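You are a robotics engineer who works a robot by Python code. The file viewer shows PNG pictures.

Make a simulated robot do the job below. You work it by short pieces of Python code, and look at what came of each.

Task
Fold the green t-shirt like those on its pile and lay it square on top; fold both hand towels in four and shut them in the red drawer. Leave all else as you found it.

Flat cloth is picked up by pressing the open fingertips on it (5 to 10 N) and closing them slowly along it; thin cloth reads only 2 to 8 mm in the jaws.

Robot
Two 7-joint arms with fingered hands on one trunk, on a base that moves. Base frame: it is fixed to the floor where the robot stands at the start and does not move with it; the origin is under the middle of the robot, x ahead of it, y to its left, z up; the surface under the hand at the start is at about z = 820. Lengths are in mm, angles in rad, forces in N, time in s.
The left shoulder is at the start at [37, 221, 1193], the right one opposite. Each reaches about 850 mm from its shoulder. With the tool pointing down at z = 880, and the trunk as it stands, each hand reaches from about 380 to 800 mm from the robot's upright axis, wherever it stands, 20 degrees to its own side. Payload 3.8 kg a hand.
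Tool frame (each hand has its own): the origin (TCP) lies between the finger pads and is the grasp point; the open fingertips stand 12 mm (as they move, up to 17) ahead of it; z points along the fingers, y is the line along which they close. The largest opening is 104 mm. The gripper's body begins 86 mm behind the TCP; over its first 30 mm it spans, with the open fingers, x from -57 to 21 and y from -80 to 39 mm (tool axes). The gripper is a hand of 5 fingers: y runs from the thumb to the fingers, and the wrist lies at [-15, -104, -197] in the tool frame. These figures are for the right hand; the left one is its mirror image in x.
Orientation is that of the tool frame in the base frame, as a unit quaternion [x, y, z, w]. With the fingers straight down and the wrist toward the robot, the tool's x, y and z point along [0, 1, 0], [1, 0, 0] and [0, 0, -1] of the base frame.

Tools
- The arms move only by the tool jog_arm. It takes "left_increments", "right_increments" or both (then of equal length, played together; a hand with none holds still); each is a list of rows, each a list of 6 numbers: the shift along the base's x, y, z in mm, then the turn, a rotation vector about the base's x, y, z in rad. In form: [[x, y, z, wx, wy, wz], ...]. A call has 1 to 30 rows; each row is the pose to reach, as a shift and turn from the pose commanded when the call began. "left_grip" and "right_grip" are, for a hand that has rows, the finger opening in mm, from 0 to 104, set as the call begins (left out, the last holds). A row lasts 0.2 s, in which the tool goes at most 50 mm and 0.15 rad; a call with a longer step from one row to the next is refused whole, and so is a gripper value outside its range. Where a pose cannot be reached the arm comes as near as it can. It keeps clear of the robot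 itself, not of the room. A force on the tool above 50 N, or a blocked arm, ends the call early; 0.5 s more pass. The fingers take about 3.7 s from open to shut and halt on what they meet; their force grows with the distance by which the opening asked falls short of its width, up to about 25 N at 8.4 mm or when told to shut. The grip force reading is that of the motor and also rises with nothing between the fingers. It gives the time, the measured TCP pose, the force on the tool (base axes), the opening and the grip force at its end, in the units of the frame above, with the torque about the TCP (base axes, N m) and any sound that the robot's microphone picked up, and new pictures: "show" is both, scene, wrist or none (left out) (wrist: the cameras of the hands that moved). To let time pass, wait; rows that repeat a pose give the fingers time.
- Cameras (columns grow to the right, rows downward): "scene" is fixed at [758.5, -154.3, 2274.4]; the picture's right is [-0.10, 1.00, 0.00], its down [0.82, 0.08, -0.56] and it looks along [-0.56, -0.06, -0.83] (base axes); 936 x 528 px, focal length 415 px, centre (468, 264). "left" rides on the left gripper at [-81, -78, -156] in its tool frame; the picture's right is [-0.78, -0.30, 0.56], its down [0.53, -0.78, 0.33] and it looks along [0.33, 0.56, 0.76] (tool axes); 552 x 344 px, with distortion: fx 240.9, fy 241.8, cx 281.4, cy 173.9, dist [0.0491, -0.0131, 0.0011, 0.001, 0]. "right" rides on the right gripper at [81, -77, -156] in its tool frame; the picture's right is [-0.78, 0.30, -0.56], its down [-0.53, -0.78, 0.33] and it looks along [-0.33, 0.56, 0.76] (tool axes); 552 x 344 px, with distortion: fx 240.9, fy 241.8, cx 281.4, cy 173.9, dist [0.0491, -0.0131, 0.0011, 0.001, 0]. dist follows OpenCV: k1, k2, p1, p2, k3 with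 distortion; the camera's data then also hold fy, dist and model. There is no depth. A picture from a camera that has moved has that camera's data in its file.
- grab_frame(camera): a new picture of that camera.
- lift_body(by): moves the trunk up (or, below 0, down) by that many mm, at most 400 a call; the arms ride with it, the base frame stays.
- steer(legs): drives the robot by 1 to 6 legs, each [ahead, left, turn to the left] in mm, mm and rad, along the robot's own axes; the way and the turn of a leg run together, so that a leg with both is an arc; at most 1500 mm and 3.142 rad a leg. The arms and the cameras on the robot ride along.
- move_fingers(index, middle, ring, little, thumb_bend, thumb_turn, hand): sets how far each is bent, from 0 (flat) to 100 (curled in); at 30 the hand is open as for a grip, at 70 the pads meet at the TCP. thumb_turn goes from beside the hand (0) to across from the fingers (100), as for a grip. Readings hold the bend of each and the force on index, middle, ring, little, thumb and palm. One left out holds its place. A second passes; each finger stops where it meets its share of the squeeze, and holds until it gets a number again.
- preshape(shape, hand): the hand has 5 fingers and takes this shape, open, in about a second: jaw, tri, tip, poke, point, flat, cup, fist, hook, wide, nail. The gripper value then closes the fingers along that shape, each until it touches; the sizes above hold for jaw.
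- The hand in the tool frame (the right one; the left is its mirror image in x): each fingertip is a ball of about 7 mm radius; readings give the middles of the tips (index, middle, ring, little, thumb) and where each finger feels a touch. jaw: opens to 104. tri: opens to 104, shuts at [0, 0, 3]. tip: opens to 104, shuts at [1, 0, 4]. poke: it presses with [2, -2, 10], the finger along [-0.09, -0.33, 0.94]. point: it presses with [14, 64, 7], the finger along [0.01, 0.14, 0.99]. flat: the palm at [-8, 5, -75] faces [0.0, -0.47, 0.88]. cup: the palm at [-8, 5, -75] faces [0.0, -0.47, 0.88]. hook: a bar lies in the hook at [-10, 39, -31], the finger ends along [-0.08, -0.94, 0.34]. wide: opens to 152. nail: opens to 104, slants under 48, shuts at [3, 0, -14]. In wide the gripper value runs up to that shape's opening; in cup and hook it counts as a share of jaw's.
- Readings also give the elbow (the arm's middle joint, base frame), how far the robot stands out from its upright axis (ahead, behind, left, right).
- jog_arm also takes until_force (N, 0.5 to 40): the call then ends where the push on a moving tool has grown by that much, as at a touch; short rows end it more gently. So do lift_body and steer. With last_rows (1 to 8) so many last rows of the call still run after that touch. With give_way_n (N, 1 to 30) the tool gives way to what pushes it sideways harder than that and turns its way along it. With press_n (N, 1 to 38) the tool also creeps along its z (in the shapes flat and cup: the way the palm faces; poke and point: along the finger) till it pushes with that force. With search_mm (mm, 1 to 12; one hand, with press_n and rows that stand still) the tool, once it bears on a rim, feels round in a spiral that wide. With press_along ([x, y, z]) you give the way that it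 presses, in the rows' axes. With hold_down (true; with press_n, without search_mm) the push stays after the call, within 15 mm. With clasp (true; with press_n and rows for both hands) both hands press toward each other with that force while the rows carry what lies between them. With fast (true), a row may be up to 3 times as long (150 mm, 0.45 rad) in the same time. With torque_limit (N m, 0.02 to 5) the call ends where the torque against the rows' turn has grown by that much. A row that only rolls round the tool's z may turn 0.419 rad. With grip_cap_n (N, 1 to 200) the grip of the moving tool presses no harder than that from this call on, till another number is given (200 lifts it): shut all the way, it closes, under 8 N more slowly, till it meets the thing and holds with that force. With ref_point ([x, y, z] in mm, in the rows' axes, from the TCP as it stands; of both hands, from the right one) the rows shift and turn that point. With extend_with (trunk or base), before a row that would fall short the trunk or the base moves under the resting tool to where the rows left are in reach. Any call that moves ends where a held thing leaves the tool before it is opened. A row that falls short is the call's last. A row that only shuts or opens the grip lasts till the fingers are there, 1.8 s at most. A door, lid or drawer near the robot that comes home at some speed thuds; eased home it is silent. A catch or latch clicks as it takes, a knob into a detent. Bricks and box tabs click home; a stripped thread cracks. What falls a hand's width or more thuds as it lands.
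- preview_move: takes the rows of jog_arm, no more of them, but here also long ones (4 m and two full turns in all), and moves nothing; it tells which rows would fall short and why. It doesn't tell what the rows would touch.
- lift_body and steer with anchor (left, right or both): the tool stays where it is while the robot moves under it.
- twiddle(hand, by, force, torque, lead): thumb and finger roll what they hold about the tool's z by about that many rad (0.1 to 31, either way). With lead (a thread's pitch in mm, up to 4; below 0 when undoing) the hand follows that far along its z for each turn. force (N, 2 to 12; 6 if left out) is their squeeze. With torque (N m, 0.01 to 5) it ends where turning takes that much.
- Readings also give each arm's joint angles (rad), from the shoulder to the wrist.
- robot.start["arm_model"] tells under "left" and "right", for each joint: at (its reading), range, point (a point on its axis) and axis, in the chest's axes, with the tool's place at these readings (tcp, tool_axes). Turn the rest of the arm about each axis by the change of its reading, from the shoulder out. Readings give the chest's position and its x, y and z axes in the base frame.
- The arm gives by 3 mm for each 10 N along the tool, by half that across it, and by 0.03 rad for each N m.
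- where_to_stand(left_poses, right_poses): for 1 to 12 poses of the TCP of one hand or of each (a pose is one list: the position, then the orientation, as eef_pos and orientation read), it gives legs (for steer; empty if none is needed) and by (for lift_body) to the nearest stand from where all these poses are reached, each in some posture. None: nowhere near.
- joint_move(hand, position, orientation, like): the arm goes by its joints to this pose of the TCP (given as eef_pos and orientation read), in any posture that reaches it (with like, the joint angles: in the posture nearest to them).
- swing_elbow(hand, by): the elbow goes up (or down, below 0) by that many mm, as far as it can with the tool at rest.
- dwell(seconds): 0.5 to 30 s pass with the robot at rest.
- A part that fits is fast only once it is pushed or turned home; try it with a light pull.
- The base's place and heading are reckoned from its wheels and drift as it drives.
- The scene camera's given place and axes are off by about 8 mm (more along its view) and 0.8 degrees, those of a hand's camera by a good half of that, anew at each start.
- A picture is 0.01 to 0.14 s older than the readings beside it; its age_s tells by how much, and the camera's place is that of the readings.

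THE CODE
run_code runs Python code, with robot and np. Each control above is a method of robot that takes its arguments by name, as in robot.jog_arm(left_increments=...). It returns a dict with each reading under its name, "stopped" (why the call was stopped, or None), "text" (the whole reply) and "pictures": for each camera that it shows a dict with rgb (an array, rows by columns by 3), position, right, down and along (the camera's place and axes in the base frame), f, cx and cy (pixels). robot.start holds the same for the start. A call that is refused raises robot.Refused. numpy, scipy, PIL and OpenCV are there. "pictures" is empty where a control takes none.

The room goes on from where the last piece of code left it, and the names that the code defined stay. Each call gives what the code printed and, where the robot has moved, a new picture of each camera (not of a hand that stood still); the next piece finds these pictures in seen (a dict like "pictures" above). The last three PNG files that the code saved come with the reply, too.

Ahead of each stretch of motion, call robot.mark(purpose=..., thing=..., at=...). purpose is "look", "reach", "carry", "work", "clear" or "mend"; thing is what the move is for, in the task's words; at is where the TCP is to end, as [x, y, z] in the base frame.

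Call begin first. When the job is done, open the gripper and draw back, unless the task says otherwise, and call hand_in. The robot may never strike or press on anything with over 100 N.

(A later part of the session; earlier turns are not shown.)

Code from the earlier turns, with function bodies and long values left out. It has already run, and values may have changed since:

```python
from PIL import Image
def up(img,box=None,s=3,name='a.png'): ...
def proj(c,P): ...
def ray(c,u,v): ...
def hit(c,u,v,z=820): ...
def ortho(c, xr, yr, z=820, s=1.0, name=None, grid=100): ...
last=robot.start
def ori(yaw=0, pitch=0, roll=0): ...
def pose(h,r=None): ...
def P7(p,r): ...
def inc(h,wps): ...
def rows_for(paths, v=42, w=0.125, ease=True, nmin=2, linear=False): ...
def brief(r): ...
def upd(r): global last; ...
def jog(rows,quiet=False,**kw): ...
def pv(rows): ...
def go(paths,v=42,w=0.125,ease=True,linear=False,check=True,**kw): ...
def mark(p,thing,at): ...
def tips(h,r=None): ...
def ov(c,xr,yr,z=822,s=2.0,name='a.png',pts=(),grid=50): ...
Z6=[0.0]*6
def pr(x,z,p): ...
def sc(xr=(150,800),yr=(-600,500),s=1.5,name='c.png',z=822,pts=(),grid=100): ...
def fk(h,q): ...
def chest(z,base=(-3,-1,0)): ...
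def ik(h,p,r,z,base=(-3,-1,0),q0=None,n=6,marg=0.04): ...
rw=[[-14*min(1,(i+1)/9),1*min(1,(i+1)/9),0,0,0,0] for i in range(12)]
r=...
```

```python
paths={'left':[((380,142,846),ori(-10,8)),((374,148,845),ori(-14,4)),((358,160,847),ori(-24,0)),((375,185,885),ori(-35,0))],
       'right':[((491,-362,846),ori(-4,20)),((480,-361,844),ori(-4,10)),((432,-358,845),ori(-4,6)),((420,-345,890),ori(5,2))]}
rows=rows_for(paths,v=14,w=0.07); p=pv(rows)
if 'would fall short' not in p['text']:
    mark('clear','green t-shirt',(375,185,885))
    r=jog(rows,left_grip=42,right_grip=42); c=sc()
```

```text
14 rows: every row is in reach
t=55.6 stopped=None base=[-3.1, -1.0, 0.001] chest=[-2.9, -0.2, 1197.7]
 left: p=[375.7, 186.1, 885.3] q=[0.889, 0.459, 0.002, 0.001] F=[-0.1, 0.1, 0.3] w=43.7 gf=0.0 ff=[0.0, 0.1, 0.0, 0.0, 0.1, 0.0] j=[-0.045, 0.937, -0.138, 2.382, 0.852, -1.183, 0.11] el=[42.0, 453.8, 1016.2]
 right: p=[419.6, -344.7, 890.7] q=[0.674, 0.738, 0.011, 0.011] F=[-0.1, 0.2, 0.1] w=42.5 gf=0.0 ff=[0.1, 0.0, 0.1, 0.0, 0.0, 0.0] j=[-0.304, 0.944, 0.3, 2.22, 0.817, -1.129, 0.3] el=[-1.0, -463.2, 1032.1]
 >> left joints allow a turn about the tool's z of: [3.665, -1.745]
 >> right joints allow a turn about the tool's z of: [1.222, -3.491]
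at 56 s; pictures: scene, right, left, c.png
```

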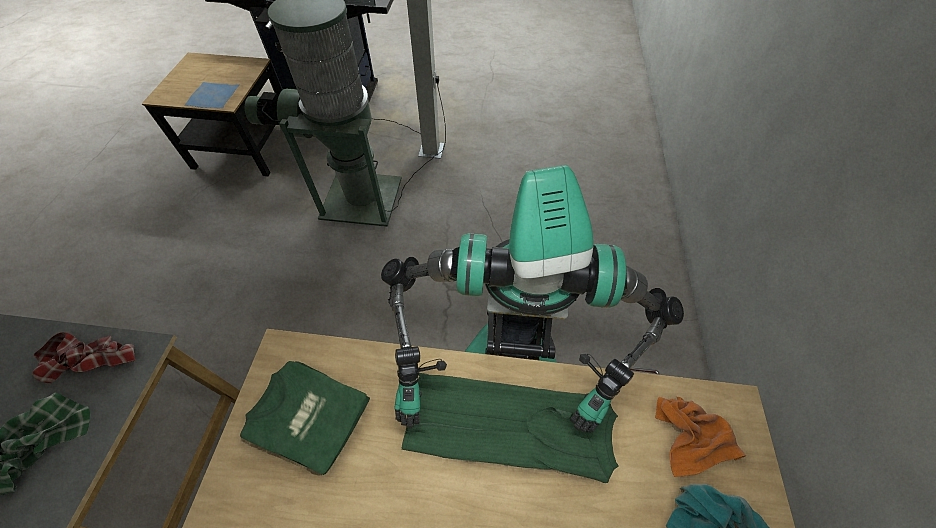

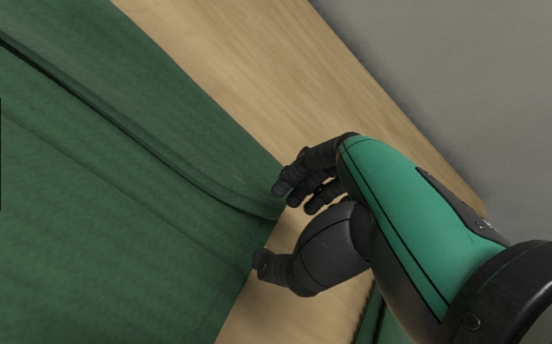

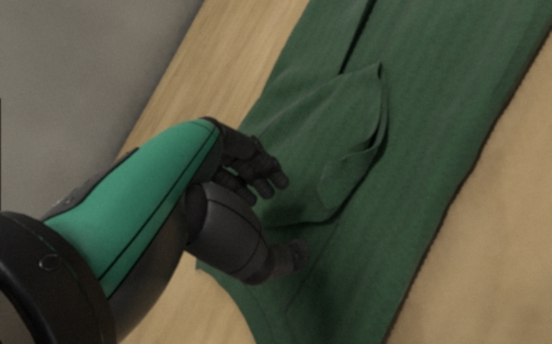

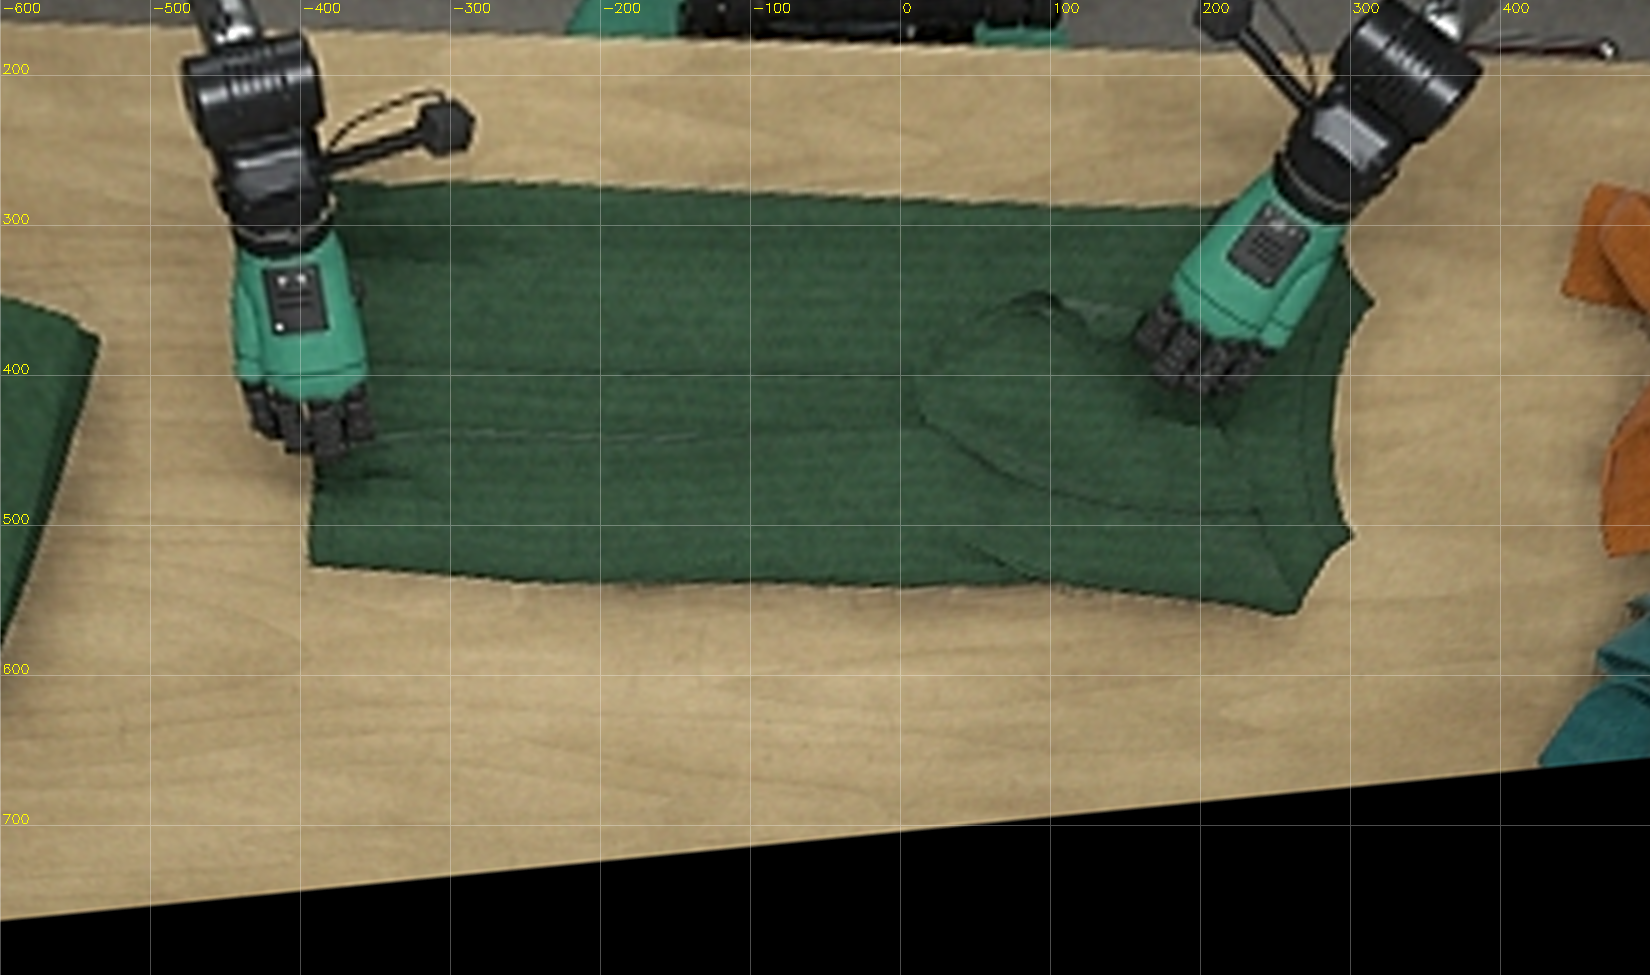

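```python
for name,b,L,Rr in [
 ('pick',(-3,-1,0),((528,232,830),ori(-94)),((318,255,830),ori(86))),
 ('apex0',(-3,-1,0),((517,-50,1085),ori(-93,0)),((306,-44,1085),ori(87,0))),
 ('apex0b',(-3,-1,0),((517,-50,1085),ori(-93,15)),((306,-44,1085),ori(87,15))),
 ('apex1',(-20,-300,0),((517,-50,1085),ori(-93,0)),((306,-44,1085),ori(87,0))),
 ('apex1b',(-20,-300,0),((517,-50,1085),ori(-93,15)),((306,-44,1085),ori(87,15))),
 ('place',(-20,-300,0),((505,-312,850),ori(-93,-10)),((294,-315,850),ori(87,20))),
 ('brush',(-20,-300,0),((503,-370,850),ori(-93,0)),((292,-370,850),ori(87,5))),
 ('pick4',(-20,-300,0),((517,-80,832),ori(-93,0)),((306,-72,832),ori(87,0))),
 ]:
    print(name,ik('left',*L,1197,b),ik('right',*Rr,1197,b))
paths={'left':[((450,230,915),ori(-65)),((528,232,872),ori(-94))],'right':[((400,-50,950),ori(50)),((318,255,872),ori(86))]}
pv(rows_for(paths));
```

```text
pick (np.float64(0.0), array([ 0.89,  0.66, -0.71,  1.15,  1.55, -1.49, -1.44]), array([ 225.,  385., 1040.])) (np.float64(0.0), array([ 0.95, -0.07, -1.39,  1.47,  0.88, -1.05, -0.08]), array([ 258., -172., 1007.]))
apex0 (np.float64(0.0), array([ 1.45,  0.23, -0.95,  1.27,  1.59, -1.53, -0.66]), array([ 323.,  264., 1148.])) (np.float64(0.0), array([ 1.06,  0.71, -0.64,  2.33,  1.63, -1.59, -0.09]), array([ 242., -399., 1080.]))
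apex0b (np.float64(0.0), array([ 1.32,  0.33, -0.86,  1.36,  1.71, -1.37, -0.75]), array([ 309.,  294., 1115.])) (np.float64(0.0), array([ 0.72,  0.73, -0.37,  2.4 ,  1.64, -1.45, -0.25]), array([ 191., -409., 1028.]))
apex1 (np.float64(0.0), array([ 1.34,  0.74, -0.71,  1.22,  1.73, -1.84, -1.12]), array([ 244.,  103., 1142.])) (np.float64(0.0), array([ 1.58, -0.11, -1.25,  1.56,  1.4 , -1.26,  0.12]), array([ 306., -461., 1178.]))
apex1b (np.float64(0.0), array([ 1.24,  0.74, -0.57,  1.15,  1.88, -1.81, -1.19]), array([ 236.,  106., 1122.])) (np.float64(0.0), array([ 1.45,  0.05, -1.24,  1.76,  1.29, -1.02,  0.14]), array([ 308., -507., 1140.]))
place (np.float64(0.0), array([ 1.1 ,  0.25, -1.05,  1.19,  1.29, -1.35, -0.88]), array([ 272.,  -33., 1050.])) (np.float64(0.0), array([ 0.23,  0.8 , -0.66,  2.17,  1.4 , -0.93, -0.85]), array([  73., -719.,  983.]))
brush (np.float64(0.0), array([ 1.07,  0.16, -1.02,  1.12,  1.36, -1.24, -0.93]), array([ 270.,  -57., 1042.])) (np.float64(0.0), array([ 0.33,  0.91, -0.67,  2.25,  1.28, -1.11, -0.66]), array([  86., -741., 1010.]))
pick4 (np.float64(0.0), array([ 0.9 ,  0.64, -0.72,  1.15,  1.54, -1.48, -1.41]), array([ 213.,   79., 1040.])) (np.float64(0.0), array([ 0.96,  0.02, -1.39,  1.56,  0.92, -1.05, -0.1 ]), array([ 246., -498., 1009.]))
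17 rows: every row is in reach
at 56 s; pictures: scene
```

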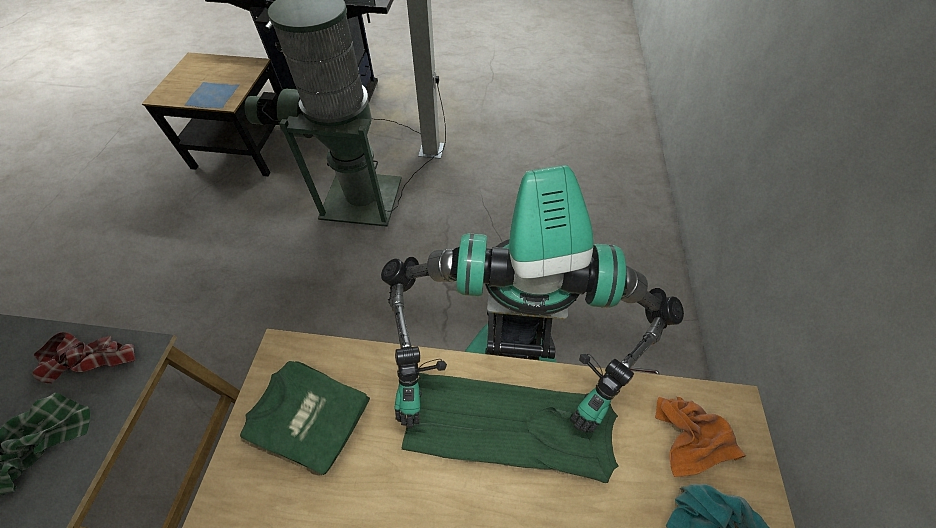

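```python
mark('reach','green t-shirt',(528,232,868))
paths={'left':[((490,228,915),ori(-75)),((528,232,868),ori(-94))],'right':[((375,-30,945),ori(55)),((318,255,868),ori(86))]}
r=go(paths,left_grip=37,right_grip=37,show='both')
P=r['pictures']
a=ov(P['left'],(380,680),(80,380),s=3,pts=tips('left'),name=None,z=825)
b=ov(P['right'],(200,500),(80,380),s=3,pts=tips('right'),name=None,z=825)
Image.fromarray(np.hstack([a,b])).save('a.png')
```

```text
t=59.4 stopped=None base=[-3.1, -1.0, 0.001] chest=[-2.7, 0.3, 1197.6]
 left: p=[527.4, 230.7, 867.8] q=[0.999, -0.034, -0.002, -0.001] F=[0.0, -0.1, 0.1] w=36.6 gf=0.2 ff=[0.1, 0.0, 0.0, 0.0, 0.0, 0.0] j=[0.853, 0.618, -0.532, 1.23, 1.443, -1.623, -1.367] el=[225.1, 378.0, 1032.9]
 right: p=[318.6, 255.8, 867.4] q=[0.034, 0.999, 0.0, -0.002] F=[-0.1, 0.1, 0.4] w=37.4 gf=0.1 ff=[0.1, 0.0, 0.1, 0.0, 0.0, 0.1] j=[0.932, -0.091, -1.293, 1.532, 0.86, -1.164, -0.089] el=[257.1, -167.2, 1008.0]
 >> left joints allow a turn about the tool's z of: [1.745, -2.094]
 >> right joints allow a turn about the tool's z of: [1.047, -1.047]
at 59 s; pictures: scene, right, left, a.png
```

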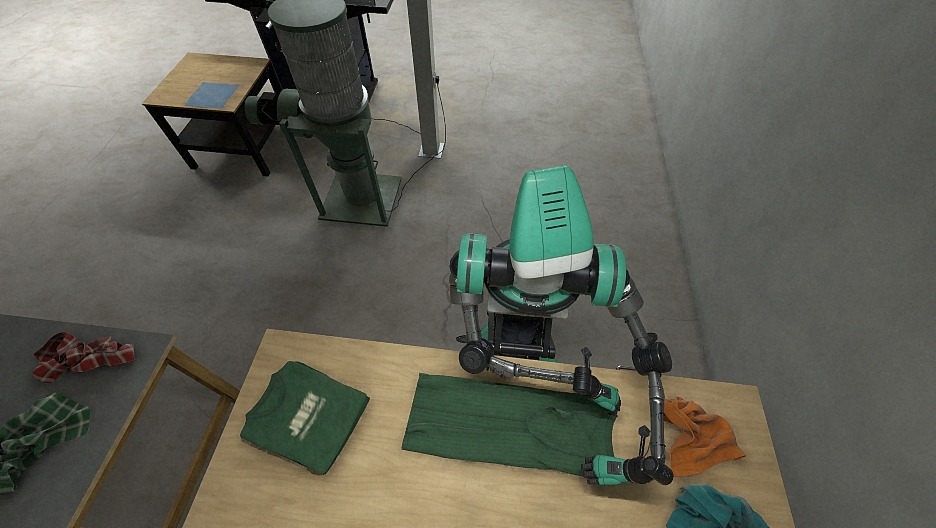

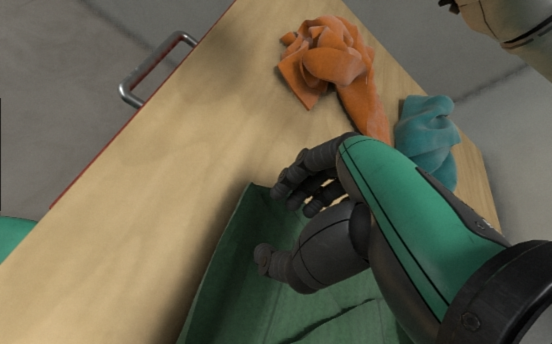

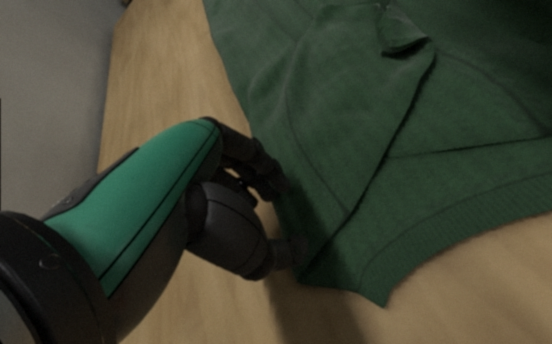

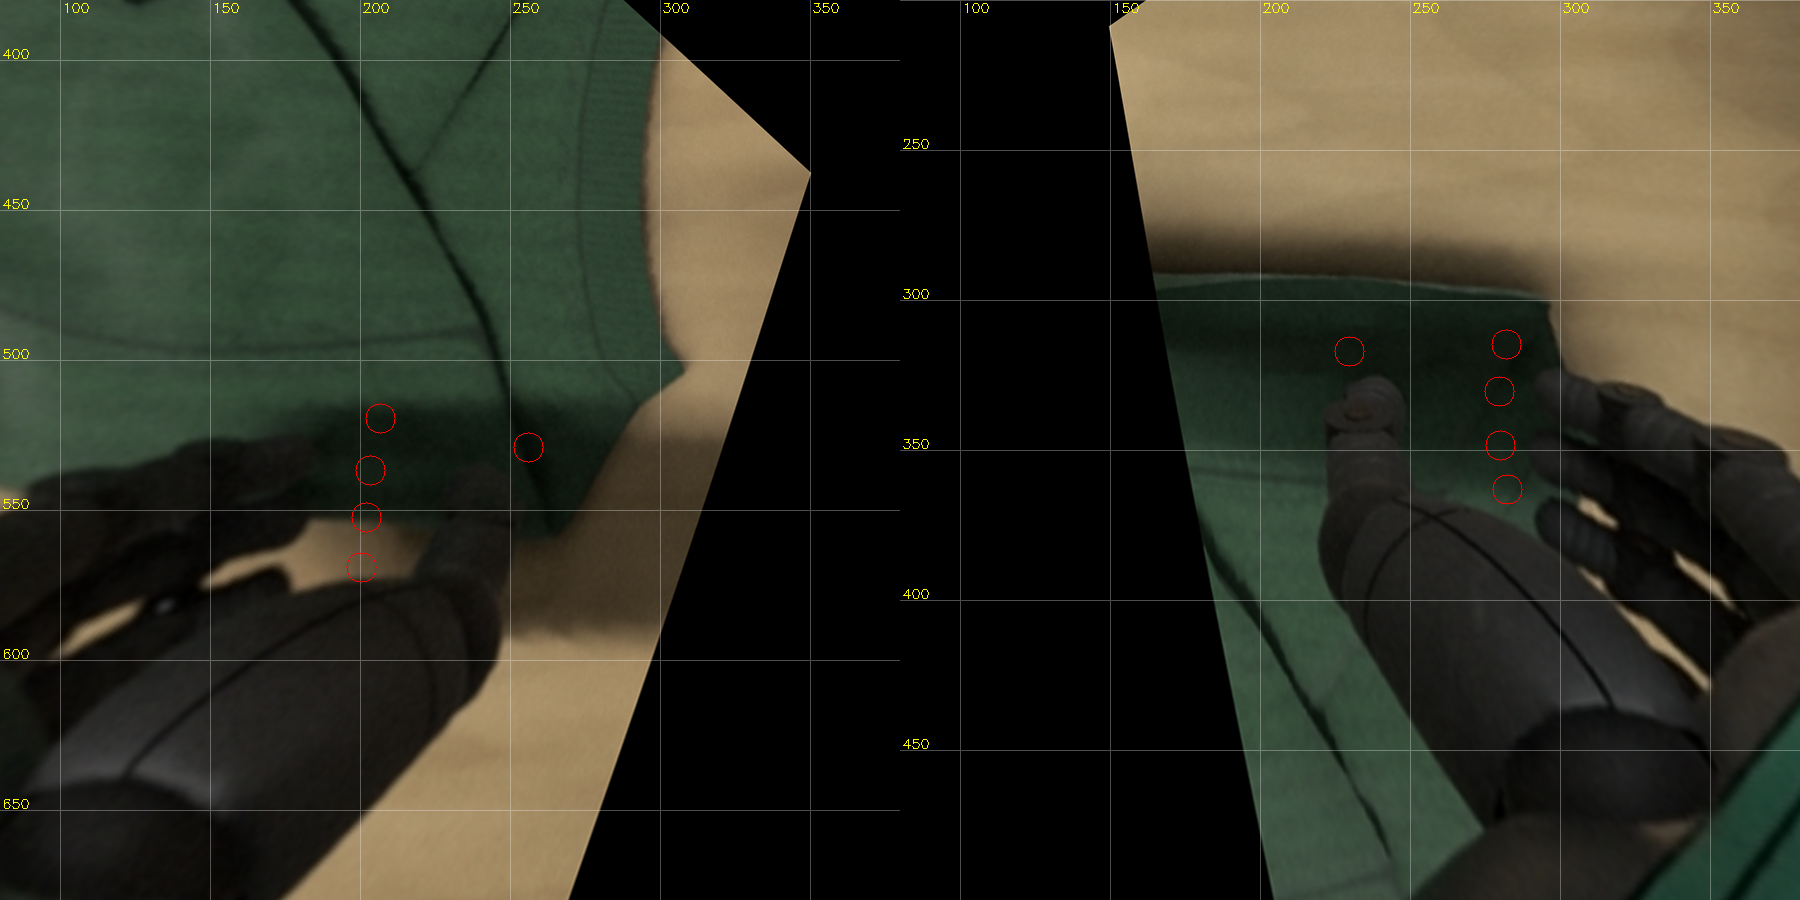

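```python
def pinch(tg,shift,thing,zc=839,n=7,nrows=9):
    # tg {hand:(xy,ori)}; shift {hand:(dx,dy)} while closing
    h0=next(iter(tg))
    mark('reach',thing,(*tg[h0][0][:2],zc-8))
    go({h:[((p[0],p[1],p[2] if len(p)>2 else zc),o)] for h,(p,o) in tg.items()},v=20,quiet=True)
    r=jog({h:[Z6]*5 for h in tg},press_n=n,quiet=True)
    for h in tg: print(h,'touch',last[h+'_eef_pos'],last[h+'_ft_force'])
    if min(last[h+'_ft_force'][2] for h in tg)<n*0.55:
        r=jog({h:[Z6]*4 for h in tg},press_n=n,quiet=True)
        for h in tg: print(h,'touch2',last[h+'_eef_pos'],last[h+'_ft_force'])
    mark('work',thing,np.array(last[h0+'_eef_pos'])+[*shift[h0],0])
    rw={h:[[shift[h][0]*min(1,(i+1)/nrows),shift[h][1]*min(1,(i+1)/nrows),0,0,0,0] for i in range(nrows+3)] for h in tg}
    return jog(rw,press_n=n,**{h+'_grip':0 for h in tg})
r=pinch({'left':((531,229),ori(-94)),'right':((320,254),ori(86))},{'left':(-1,-17),'right':(-1,-14)},'green t-shirt')
mark('work','green t-shirt',(525,140,905))
r=go({'left':[((529,205,850),ori(-94)),((526,140,908),ori(-94,3))],'right':[((318,232,850),ori(86)),((315,160,912),ori(86,3))]},v=24)
c=sc()
```

```text
left touch [531.1, 229.1, 833.5] [-0.4, 0.0, 5.3]
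right touch [319.7, 254.0, 831.1] [0.3, -0.3, 6.9]
t=64.5 stopped=None base=[-3.2, -1.0, 0.001] chest=[-4.3, -0.3, 1198.0]
 left: p=[530.1, 212.8, 834.0] q=[0.999, -0.033, 0.003, -0.001] F=[-1.6, 1.2, 7.6] w=0.0 gf=25.2 ff=[0.0, 0.0, 0.1, 0.1, 0.0, 0.0] j=[0.827, 0.567, -0.559, 1.182, 1.407, -1.553, -1.403] el=[225.8, 364.9, 1022.0]
 right: p=[317.9, 241.1, 831.7] q=[0.033, 0.999, 0.004, 0.004] F=[-0.4, 0.0, 7.8] w=0.0 gf=24.9 ff=[0.0, 0.0, 0.0, 0.0, 0.1, 0.0] j=[0.956, -0.012, -1.4, 1.538, 0.89, -1.035, -0.07] el=[262.0, -188.0, 1009.2]
 >> left joints allow a turn about the tool's z of: [1.571, -2.094]
 >> right joints allow a turn about the tool's z of: [1.222, -1.222]
t=66.5 stopped=None base=[-3.1, -1.0, 0.001] chest=[-2.6, 0.0, 1198.0]
 left: p=[525.6, 140.5, 904.8] q=[0.999, -0.038, -0.001, 0.027] F=[0.0, -0.1, -0.3] w=0.0 gf=25.0 ff=[0.0, 0.1, 0.0, 0.0, 0.1, 0.1] j=[0.881, 0.503, -0.552, 1.342, 1.426, -1.607, -1.178] el=[241.0, 347.8, 1027.0]
 right: p=[316.0, 159.1, 908.5] q=[0.039, 0.999, 0.022, -0.002] F=[-0.1, 0.4, -0.1] w=0.0 gf=25.0 ff=[0.1, 0.0, 0.1, 0.0, 0.1, 0.0] j=[0.991, 0.264, -1.262, 1.934, 0.995, -1.178, -0.014] el=[269.0, -270.0, 1020.9]
 >> left joints allow a turn about the tool's z of: [1.92, -2.269]
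 >> right joints allow a turn about the tool's z of: [1.571, -2.443]
at 67 s; pictures: scene, right, left, c.png
```

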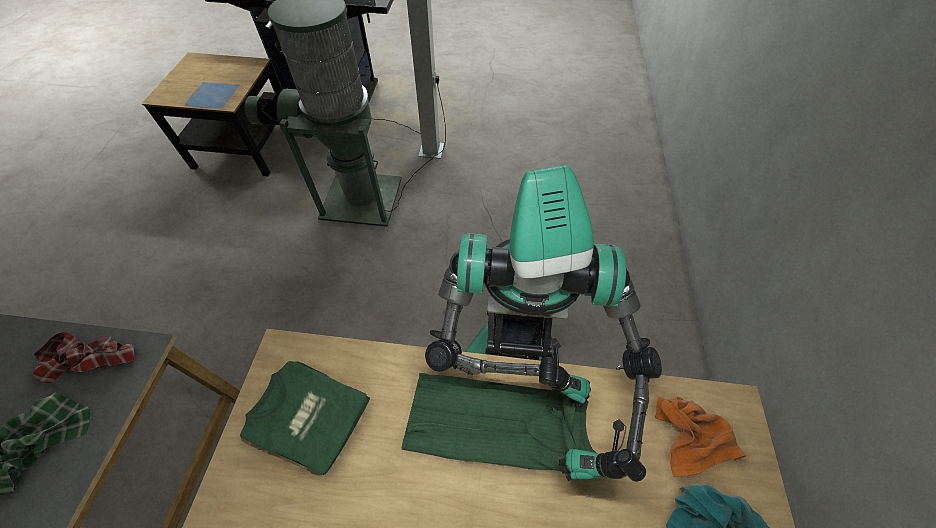

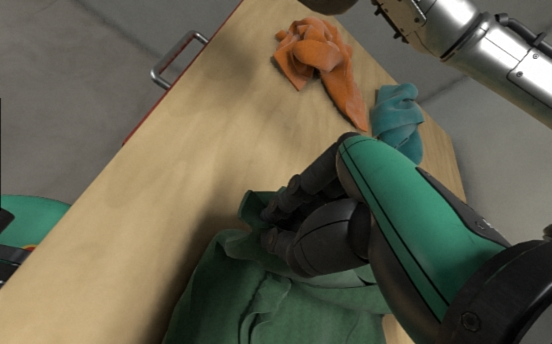

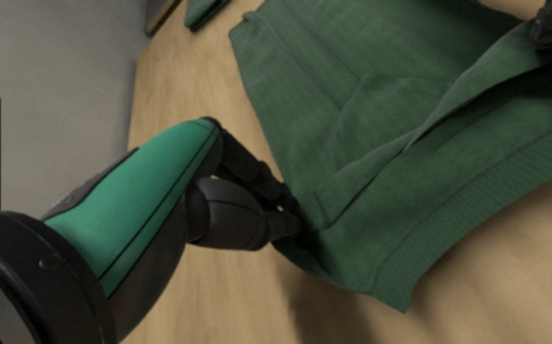

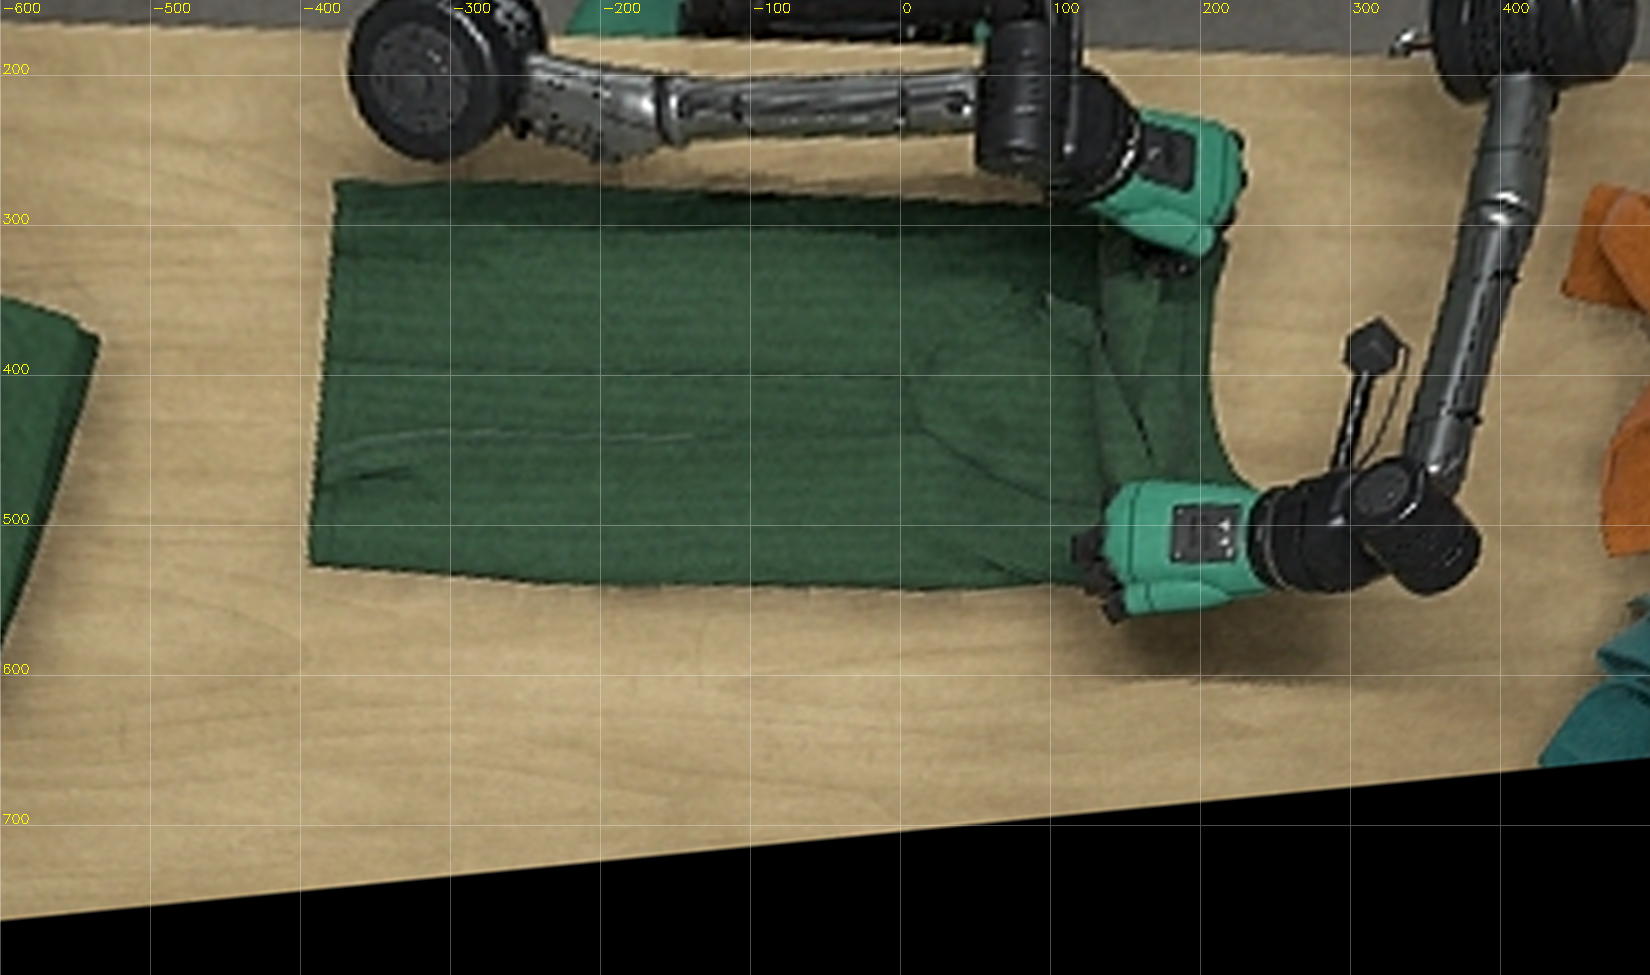

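```python
mark('work','green t-shirt',(518,-50,1078))
r=go({'left':[((518,-50,1078),ori(-93,3))],'right':[((306,-42,1090),ori(87,10))]},v=28,quiet=True)
r=upd(robot.steer(legs=[[-12,-300,0]],anchor='both')); brief(r)
c=sc()
```

```text
t=75.7 stopped=None base=[-16.5, -292.5, -0.003] chest=[-16.6, -293.4, 1198.7]
 left: p=[517.7, -45.1, 1077.7] q=[0.999, -0.027, -0.001, 0.026] F=[0.2, -0.5, -0.6] w=0.0 gf=25.3 ff=[0.1, 0.1, 0.0, 0.0, 0.0, 0.0] j=[1.229, 0.691, -0.534, 1.239, 1.663, -1.885, -1.119] el=[246.9, 102.1, 1120.0]
 right: p=[305.5, -37.6, 1089.5] q=[0.026, 0.996, 0.089, 0.005] F=[0.1, 0.0, -0.4] w=0.0 gf=25.1 ff=[0.0, 0.1, 0.0, 0.0, 0.1, 0.0] j=[1.388, -0.047, -1.15, 1.714, 1.229, -1.21, 0.12] el=[304.9, -474.0, 1128.1]
at 76 s; pictures: scene, right, left, c.png
```

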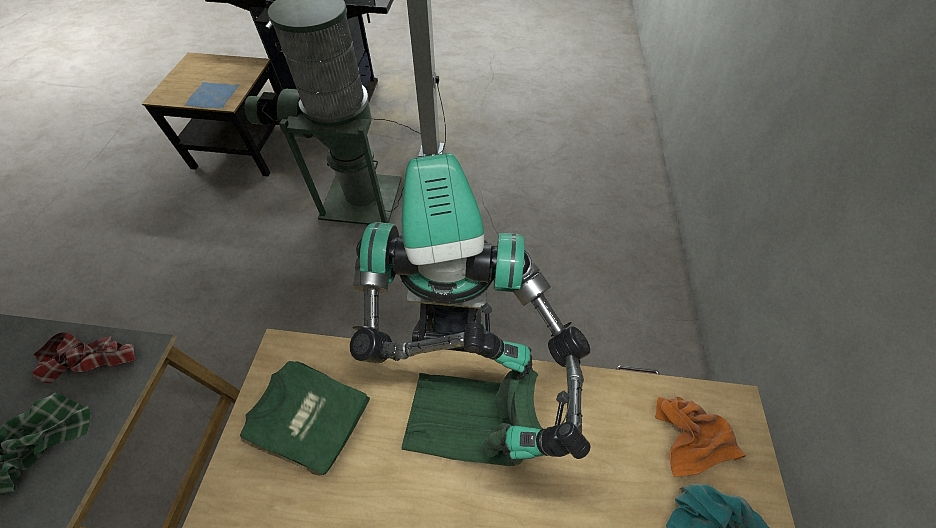

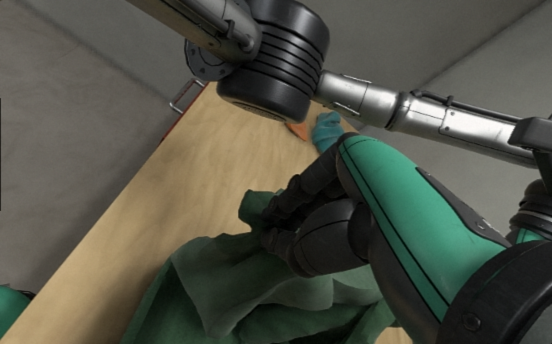

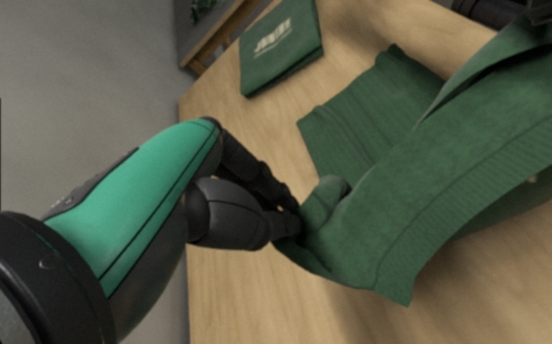

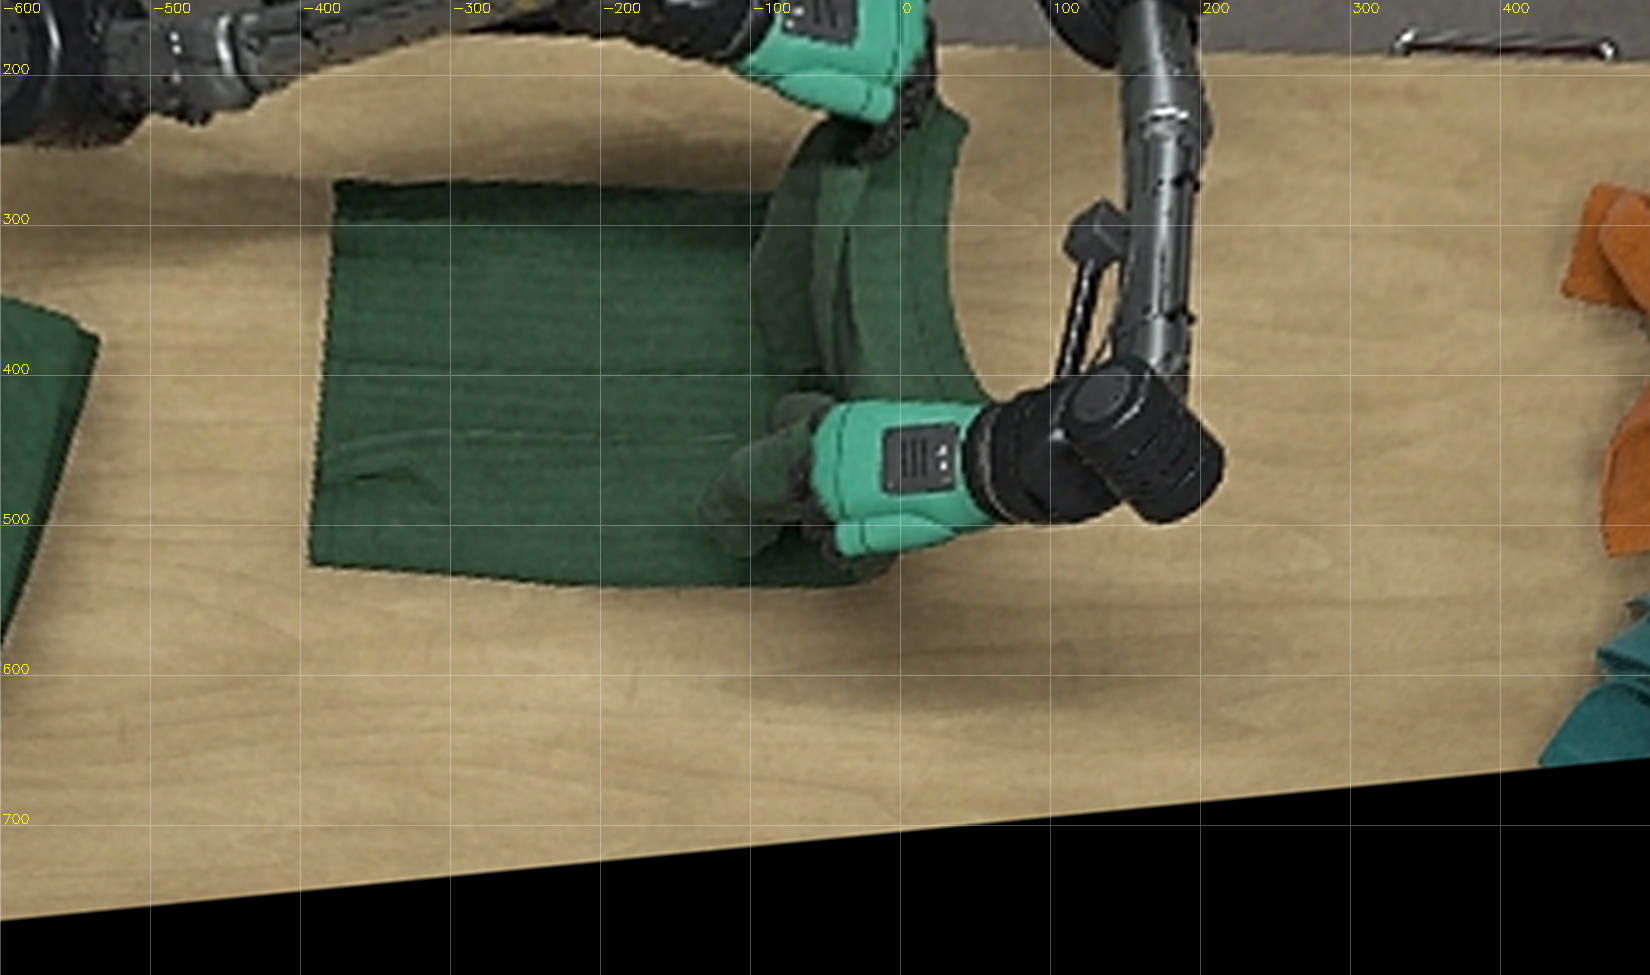

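```python
up(seen['scene']['rgb'],(440,340,580,480),8,'a.png')
up(seen['left']['rgb'],(230,0,552,344),3.5,'b.png')
up(seen['right']['rgb'],(100,150,450,344),4,'c.png')
def tri(c1,uv1,c2,uv2):
    p1=np.array(c1['position']);p2=np.array(c2['position']);d1=ray(c1,*uv1);d2=ray(c2,*uv2)
    t=np.linalg.lstsq(np.c_[d1,-d2],p2-p1,rcond=None)[0]; a=p1+d1*t[0]; b=p2+d2*t[1]
    return ((a+b)/2).round(),round(float(np.linalg.norm(a-b)),1)
B1=dict(seen)
```

```text
at 76 s; pictures: a.png, b.png, c.png
```

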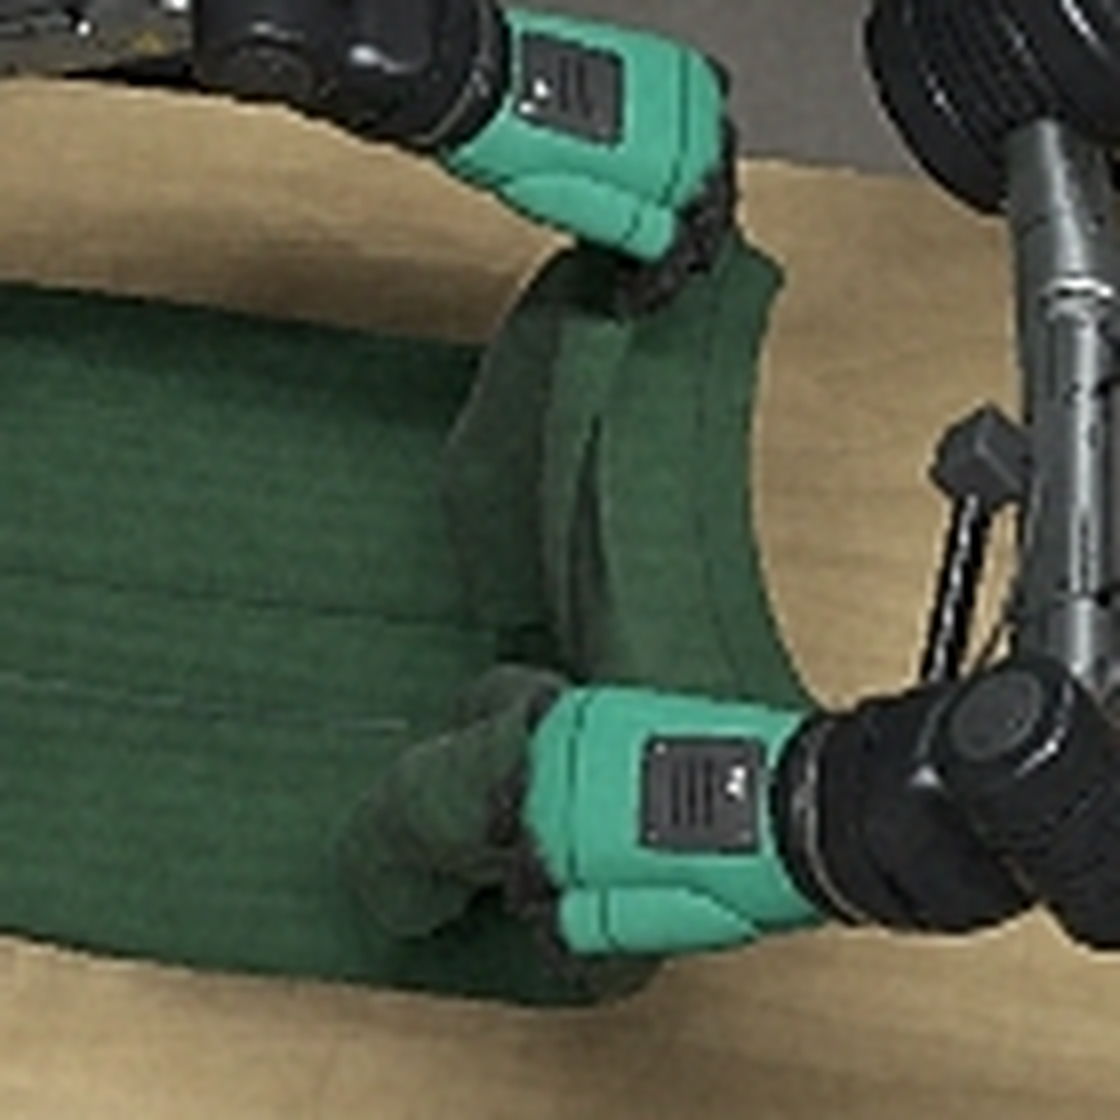

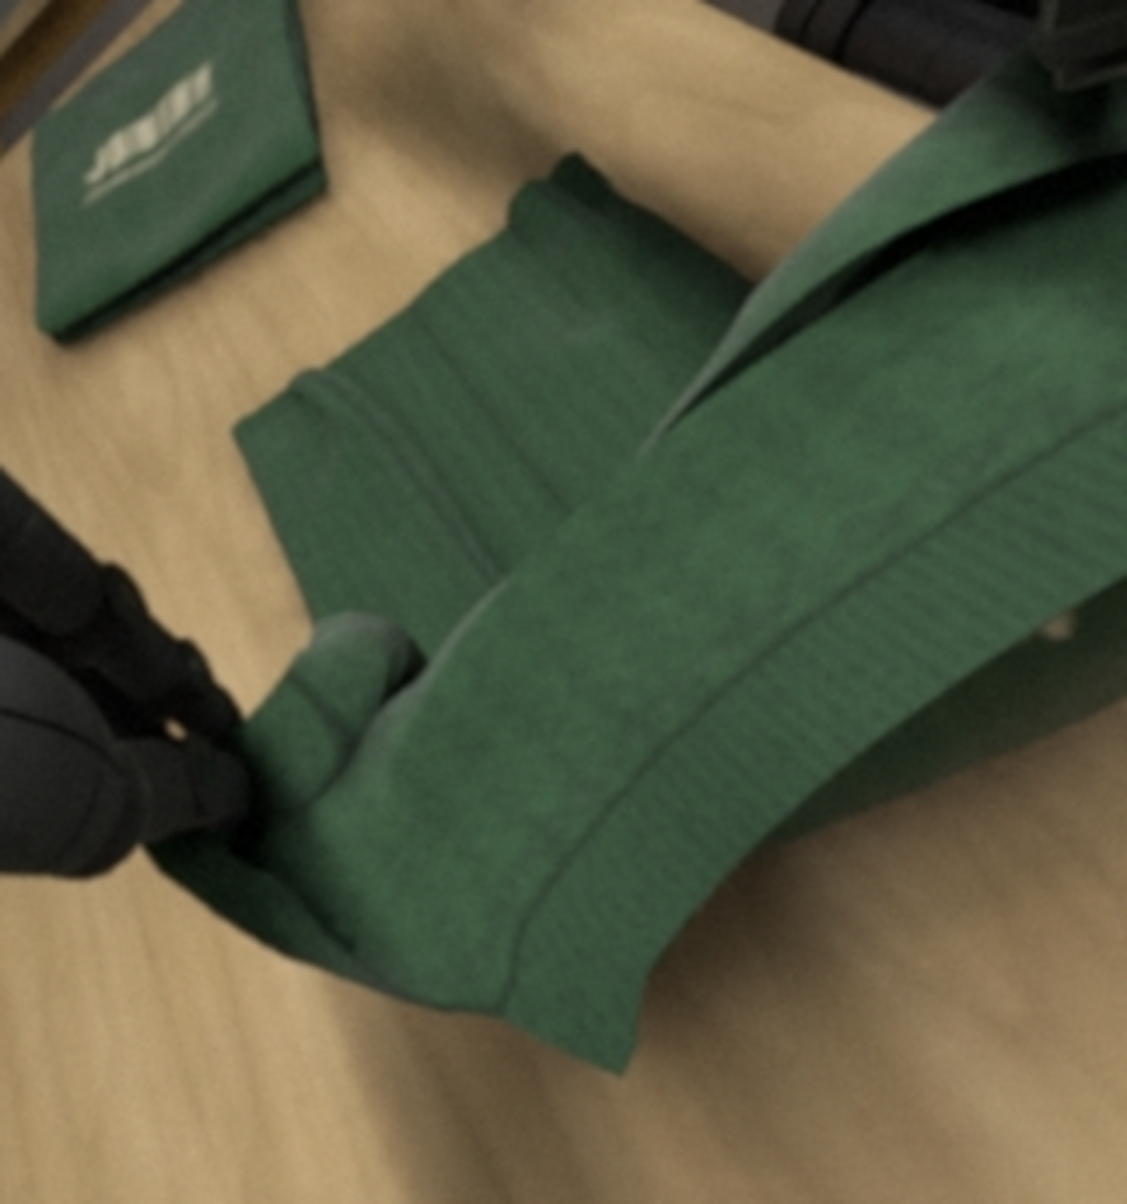

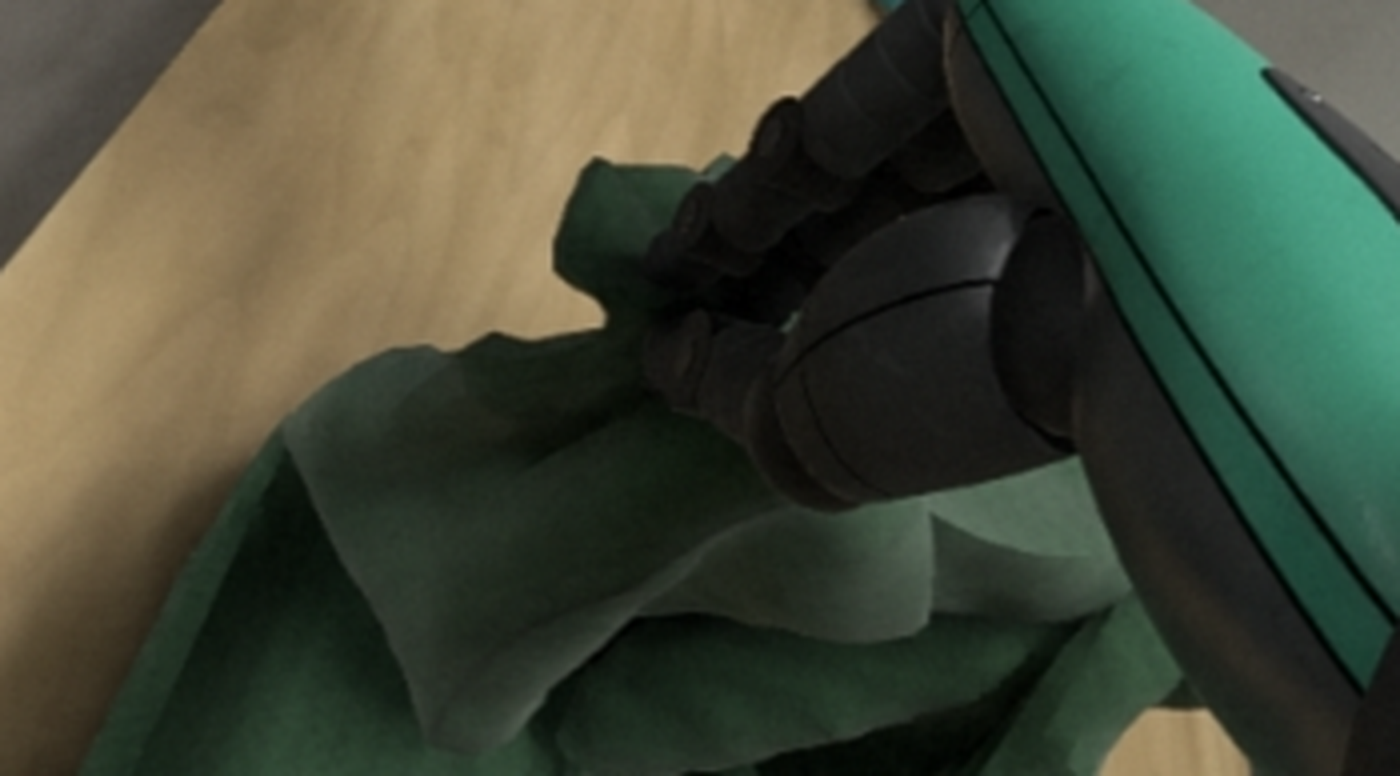

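```python
mark('work','green t-shirt',(506,-305,856))
r=go({'left':[((493,-120,1015),ori(-93,0)),((492,-215,940),ori(-93,-6)),((506,-305,856),ori(-93,-14))],
      'right':[((298,-120,1022),ori(87,13)),((295,-217,944),ori(87,18)),((294,-308,856),ori(87,24))]},v=24)
c=sc(yr=(-1000,100))
```

```text
t=79.8 stopped=None base=[-16.6, -292.4, -0.003] chest=[-17.0, -292.8, 1199.7]
 left: p=[505.4, -303.7, 855.3] q=[0.992, -0.027, 0.004, -0.121] F=[-0.5, 0.7, 1.0] w=0.0 gf=25.1 ff=[0.0, 0.0, 0.0, 0.0, 0.0, 0.0] j=[1.08, 0.211, -1.014, 1.201, 1.187, -1.426, -0.845] el=[273.9, -36.0, 1049.0]
 right: p=[293.4, -307.6, 856.2] q=[0.027, 0.978, 0.205, 0.006] F=[0.5, 0.4, 0.6] w=0.0 gf=25.2 ff=[0.0, 0.0, 0.0, 0.1, 0.0, 0.1] j=[0.641, 1.044, -1.145, 2.171, 1.695, -0.569, -0.939] el=[121.2, -752.9, 1057.0]
 >> left joints allow a turn about the tool's z of: [0.698, -2.618]
 >> right joints allow a turn about the tool's z of: [0.175, -4.363]
at 80 s; pictures: scene, right, left, c.png
```

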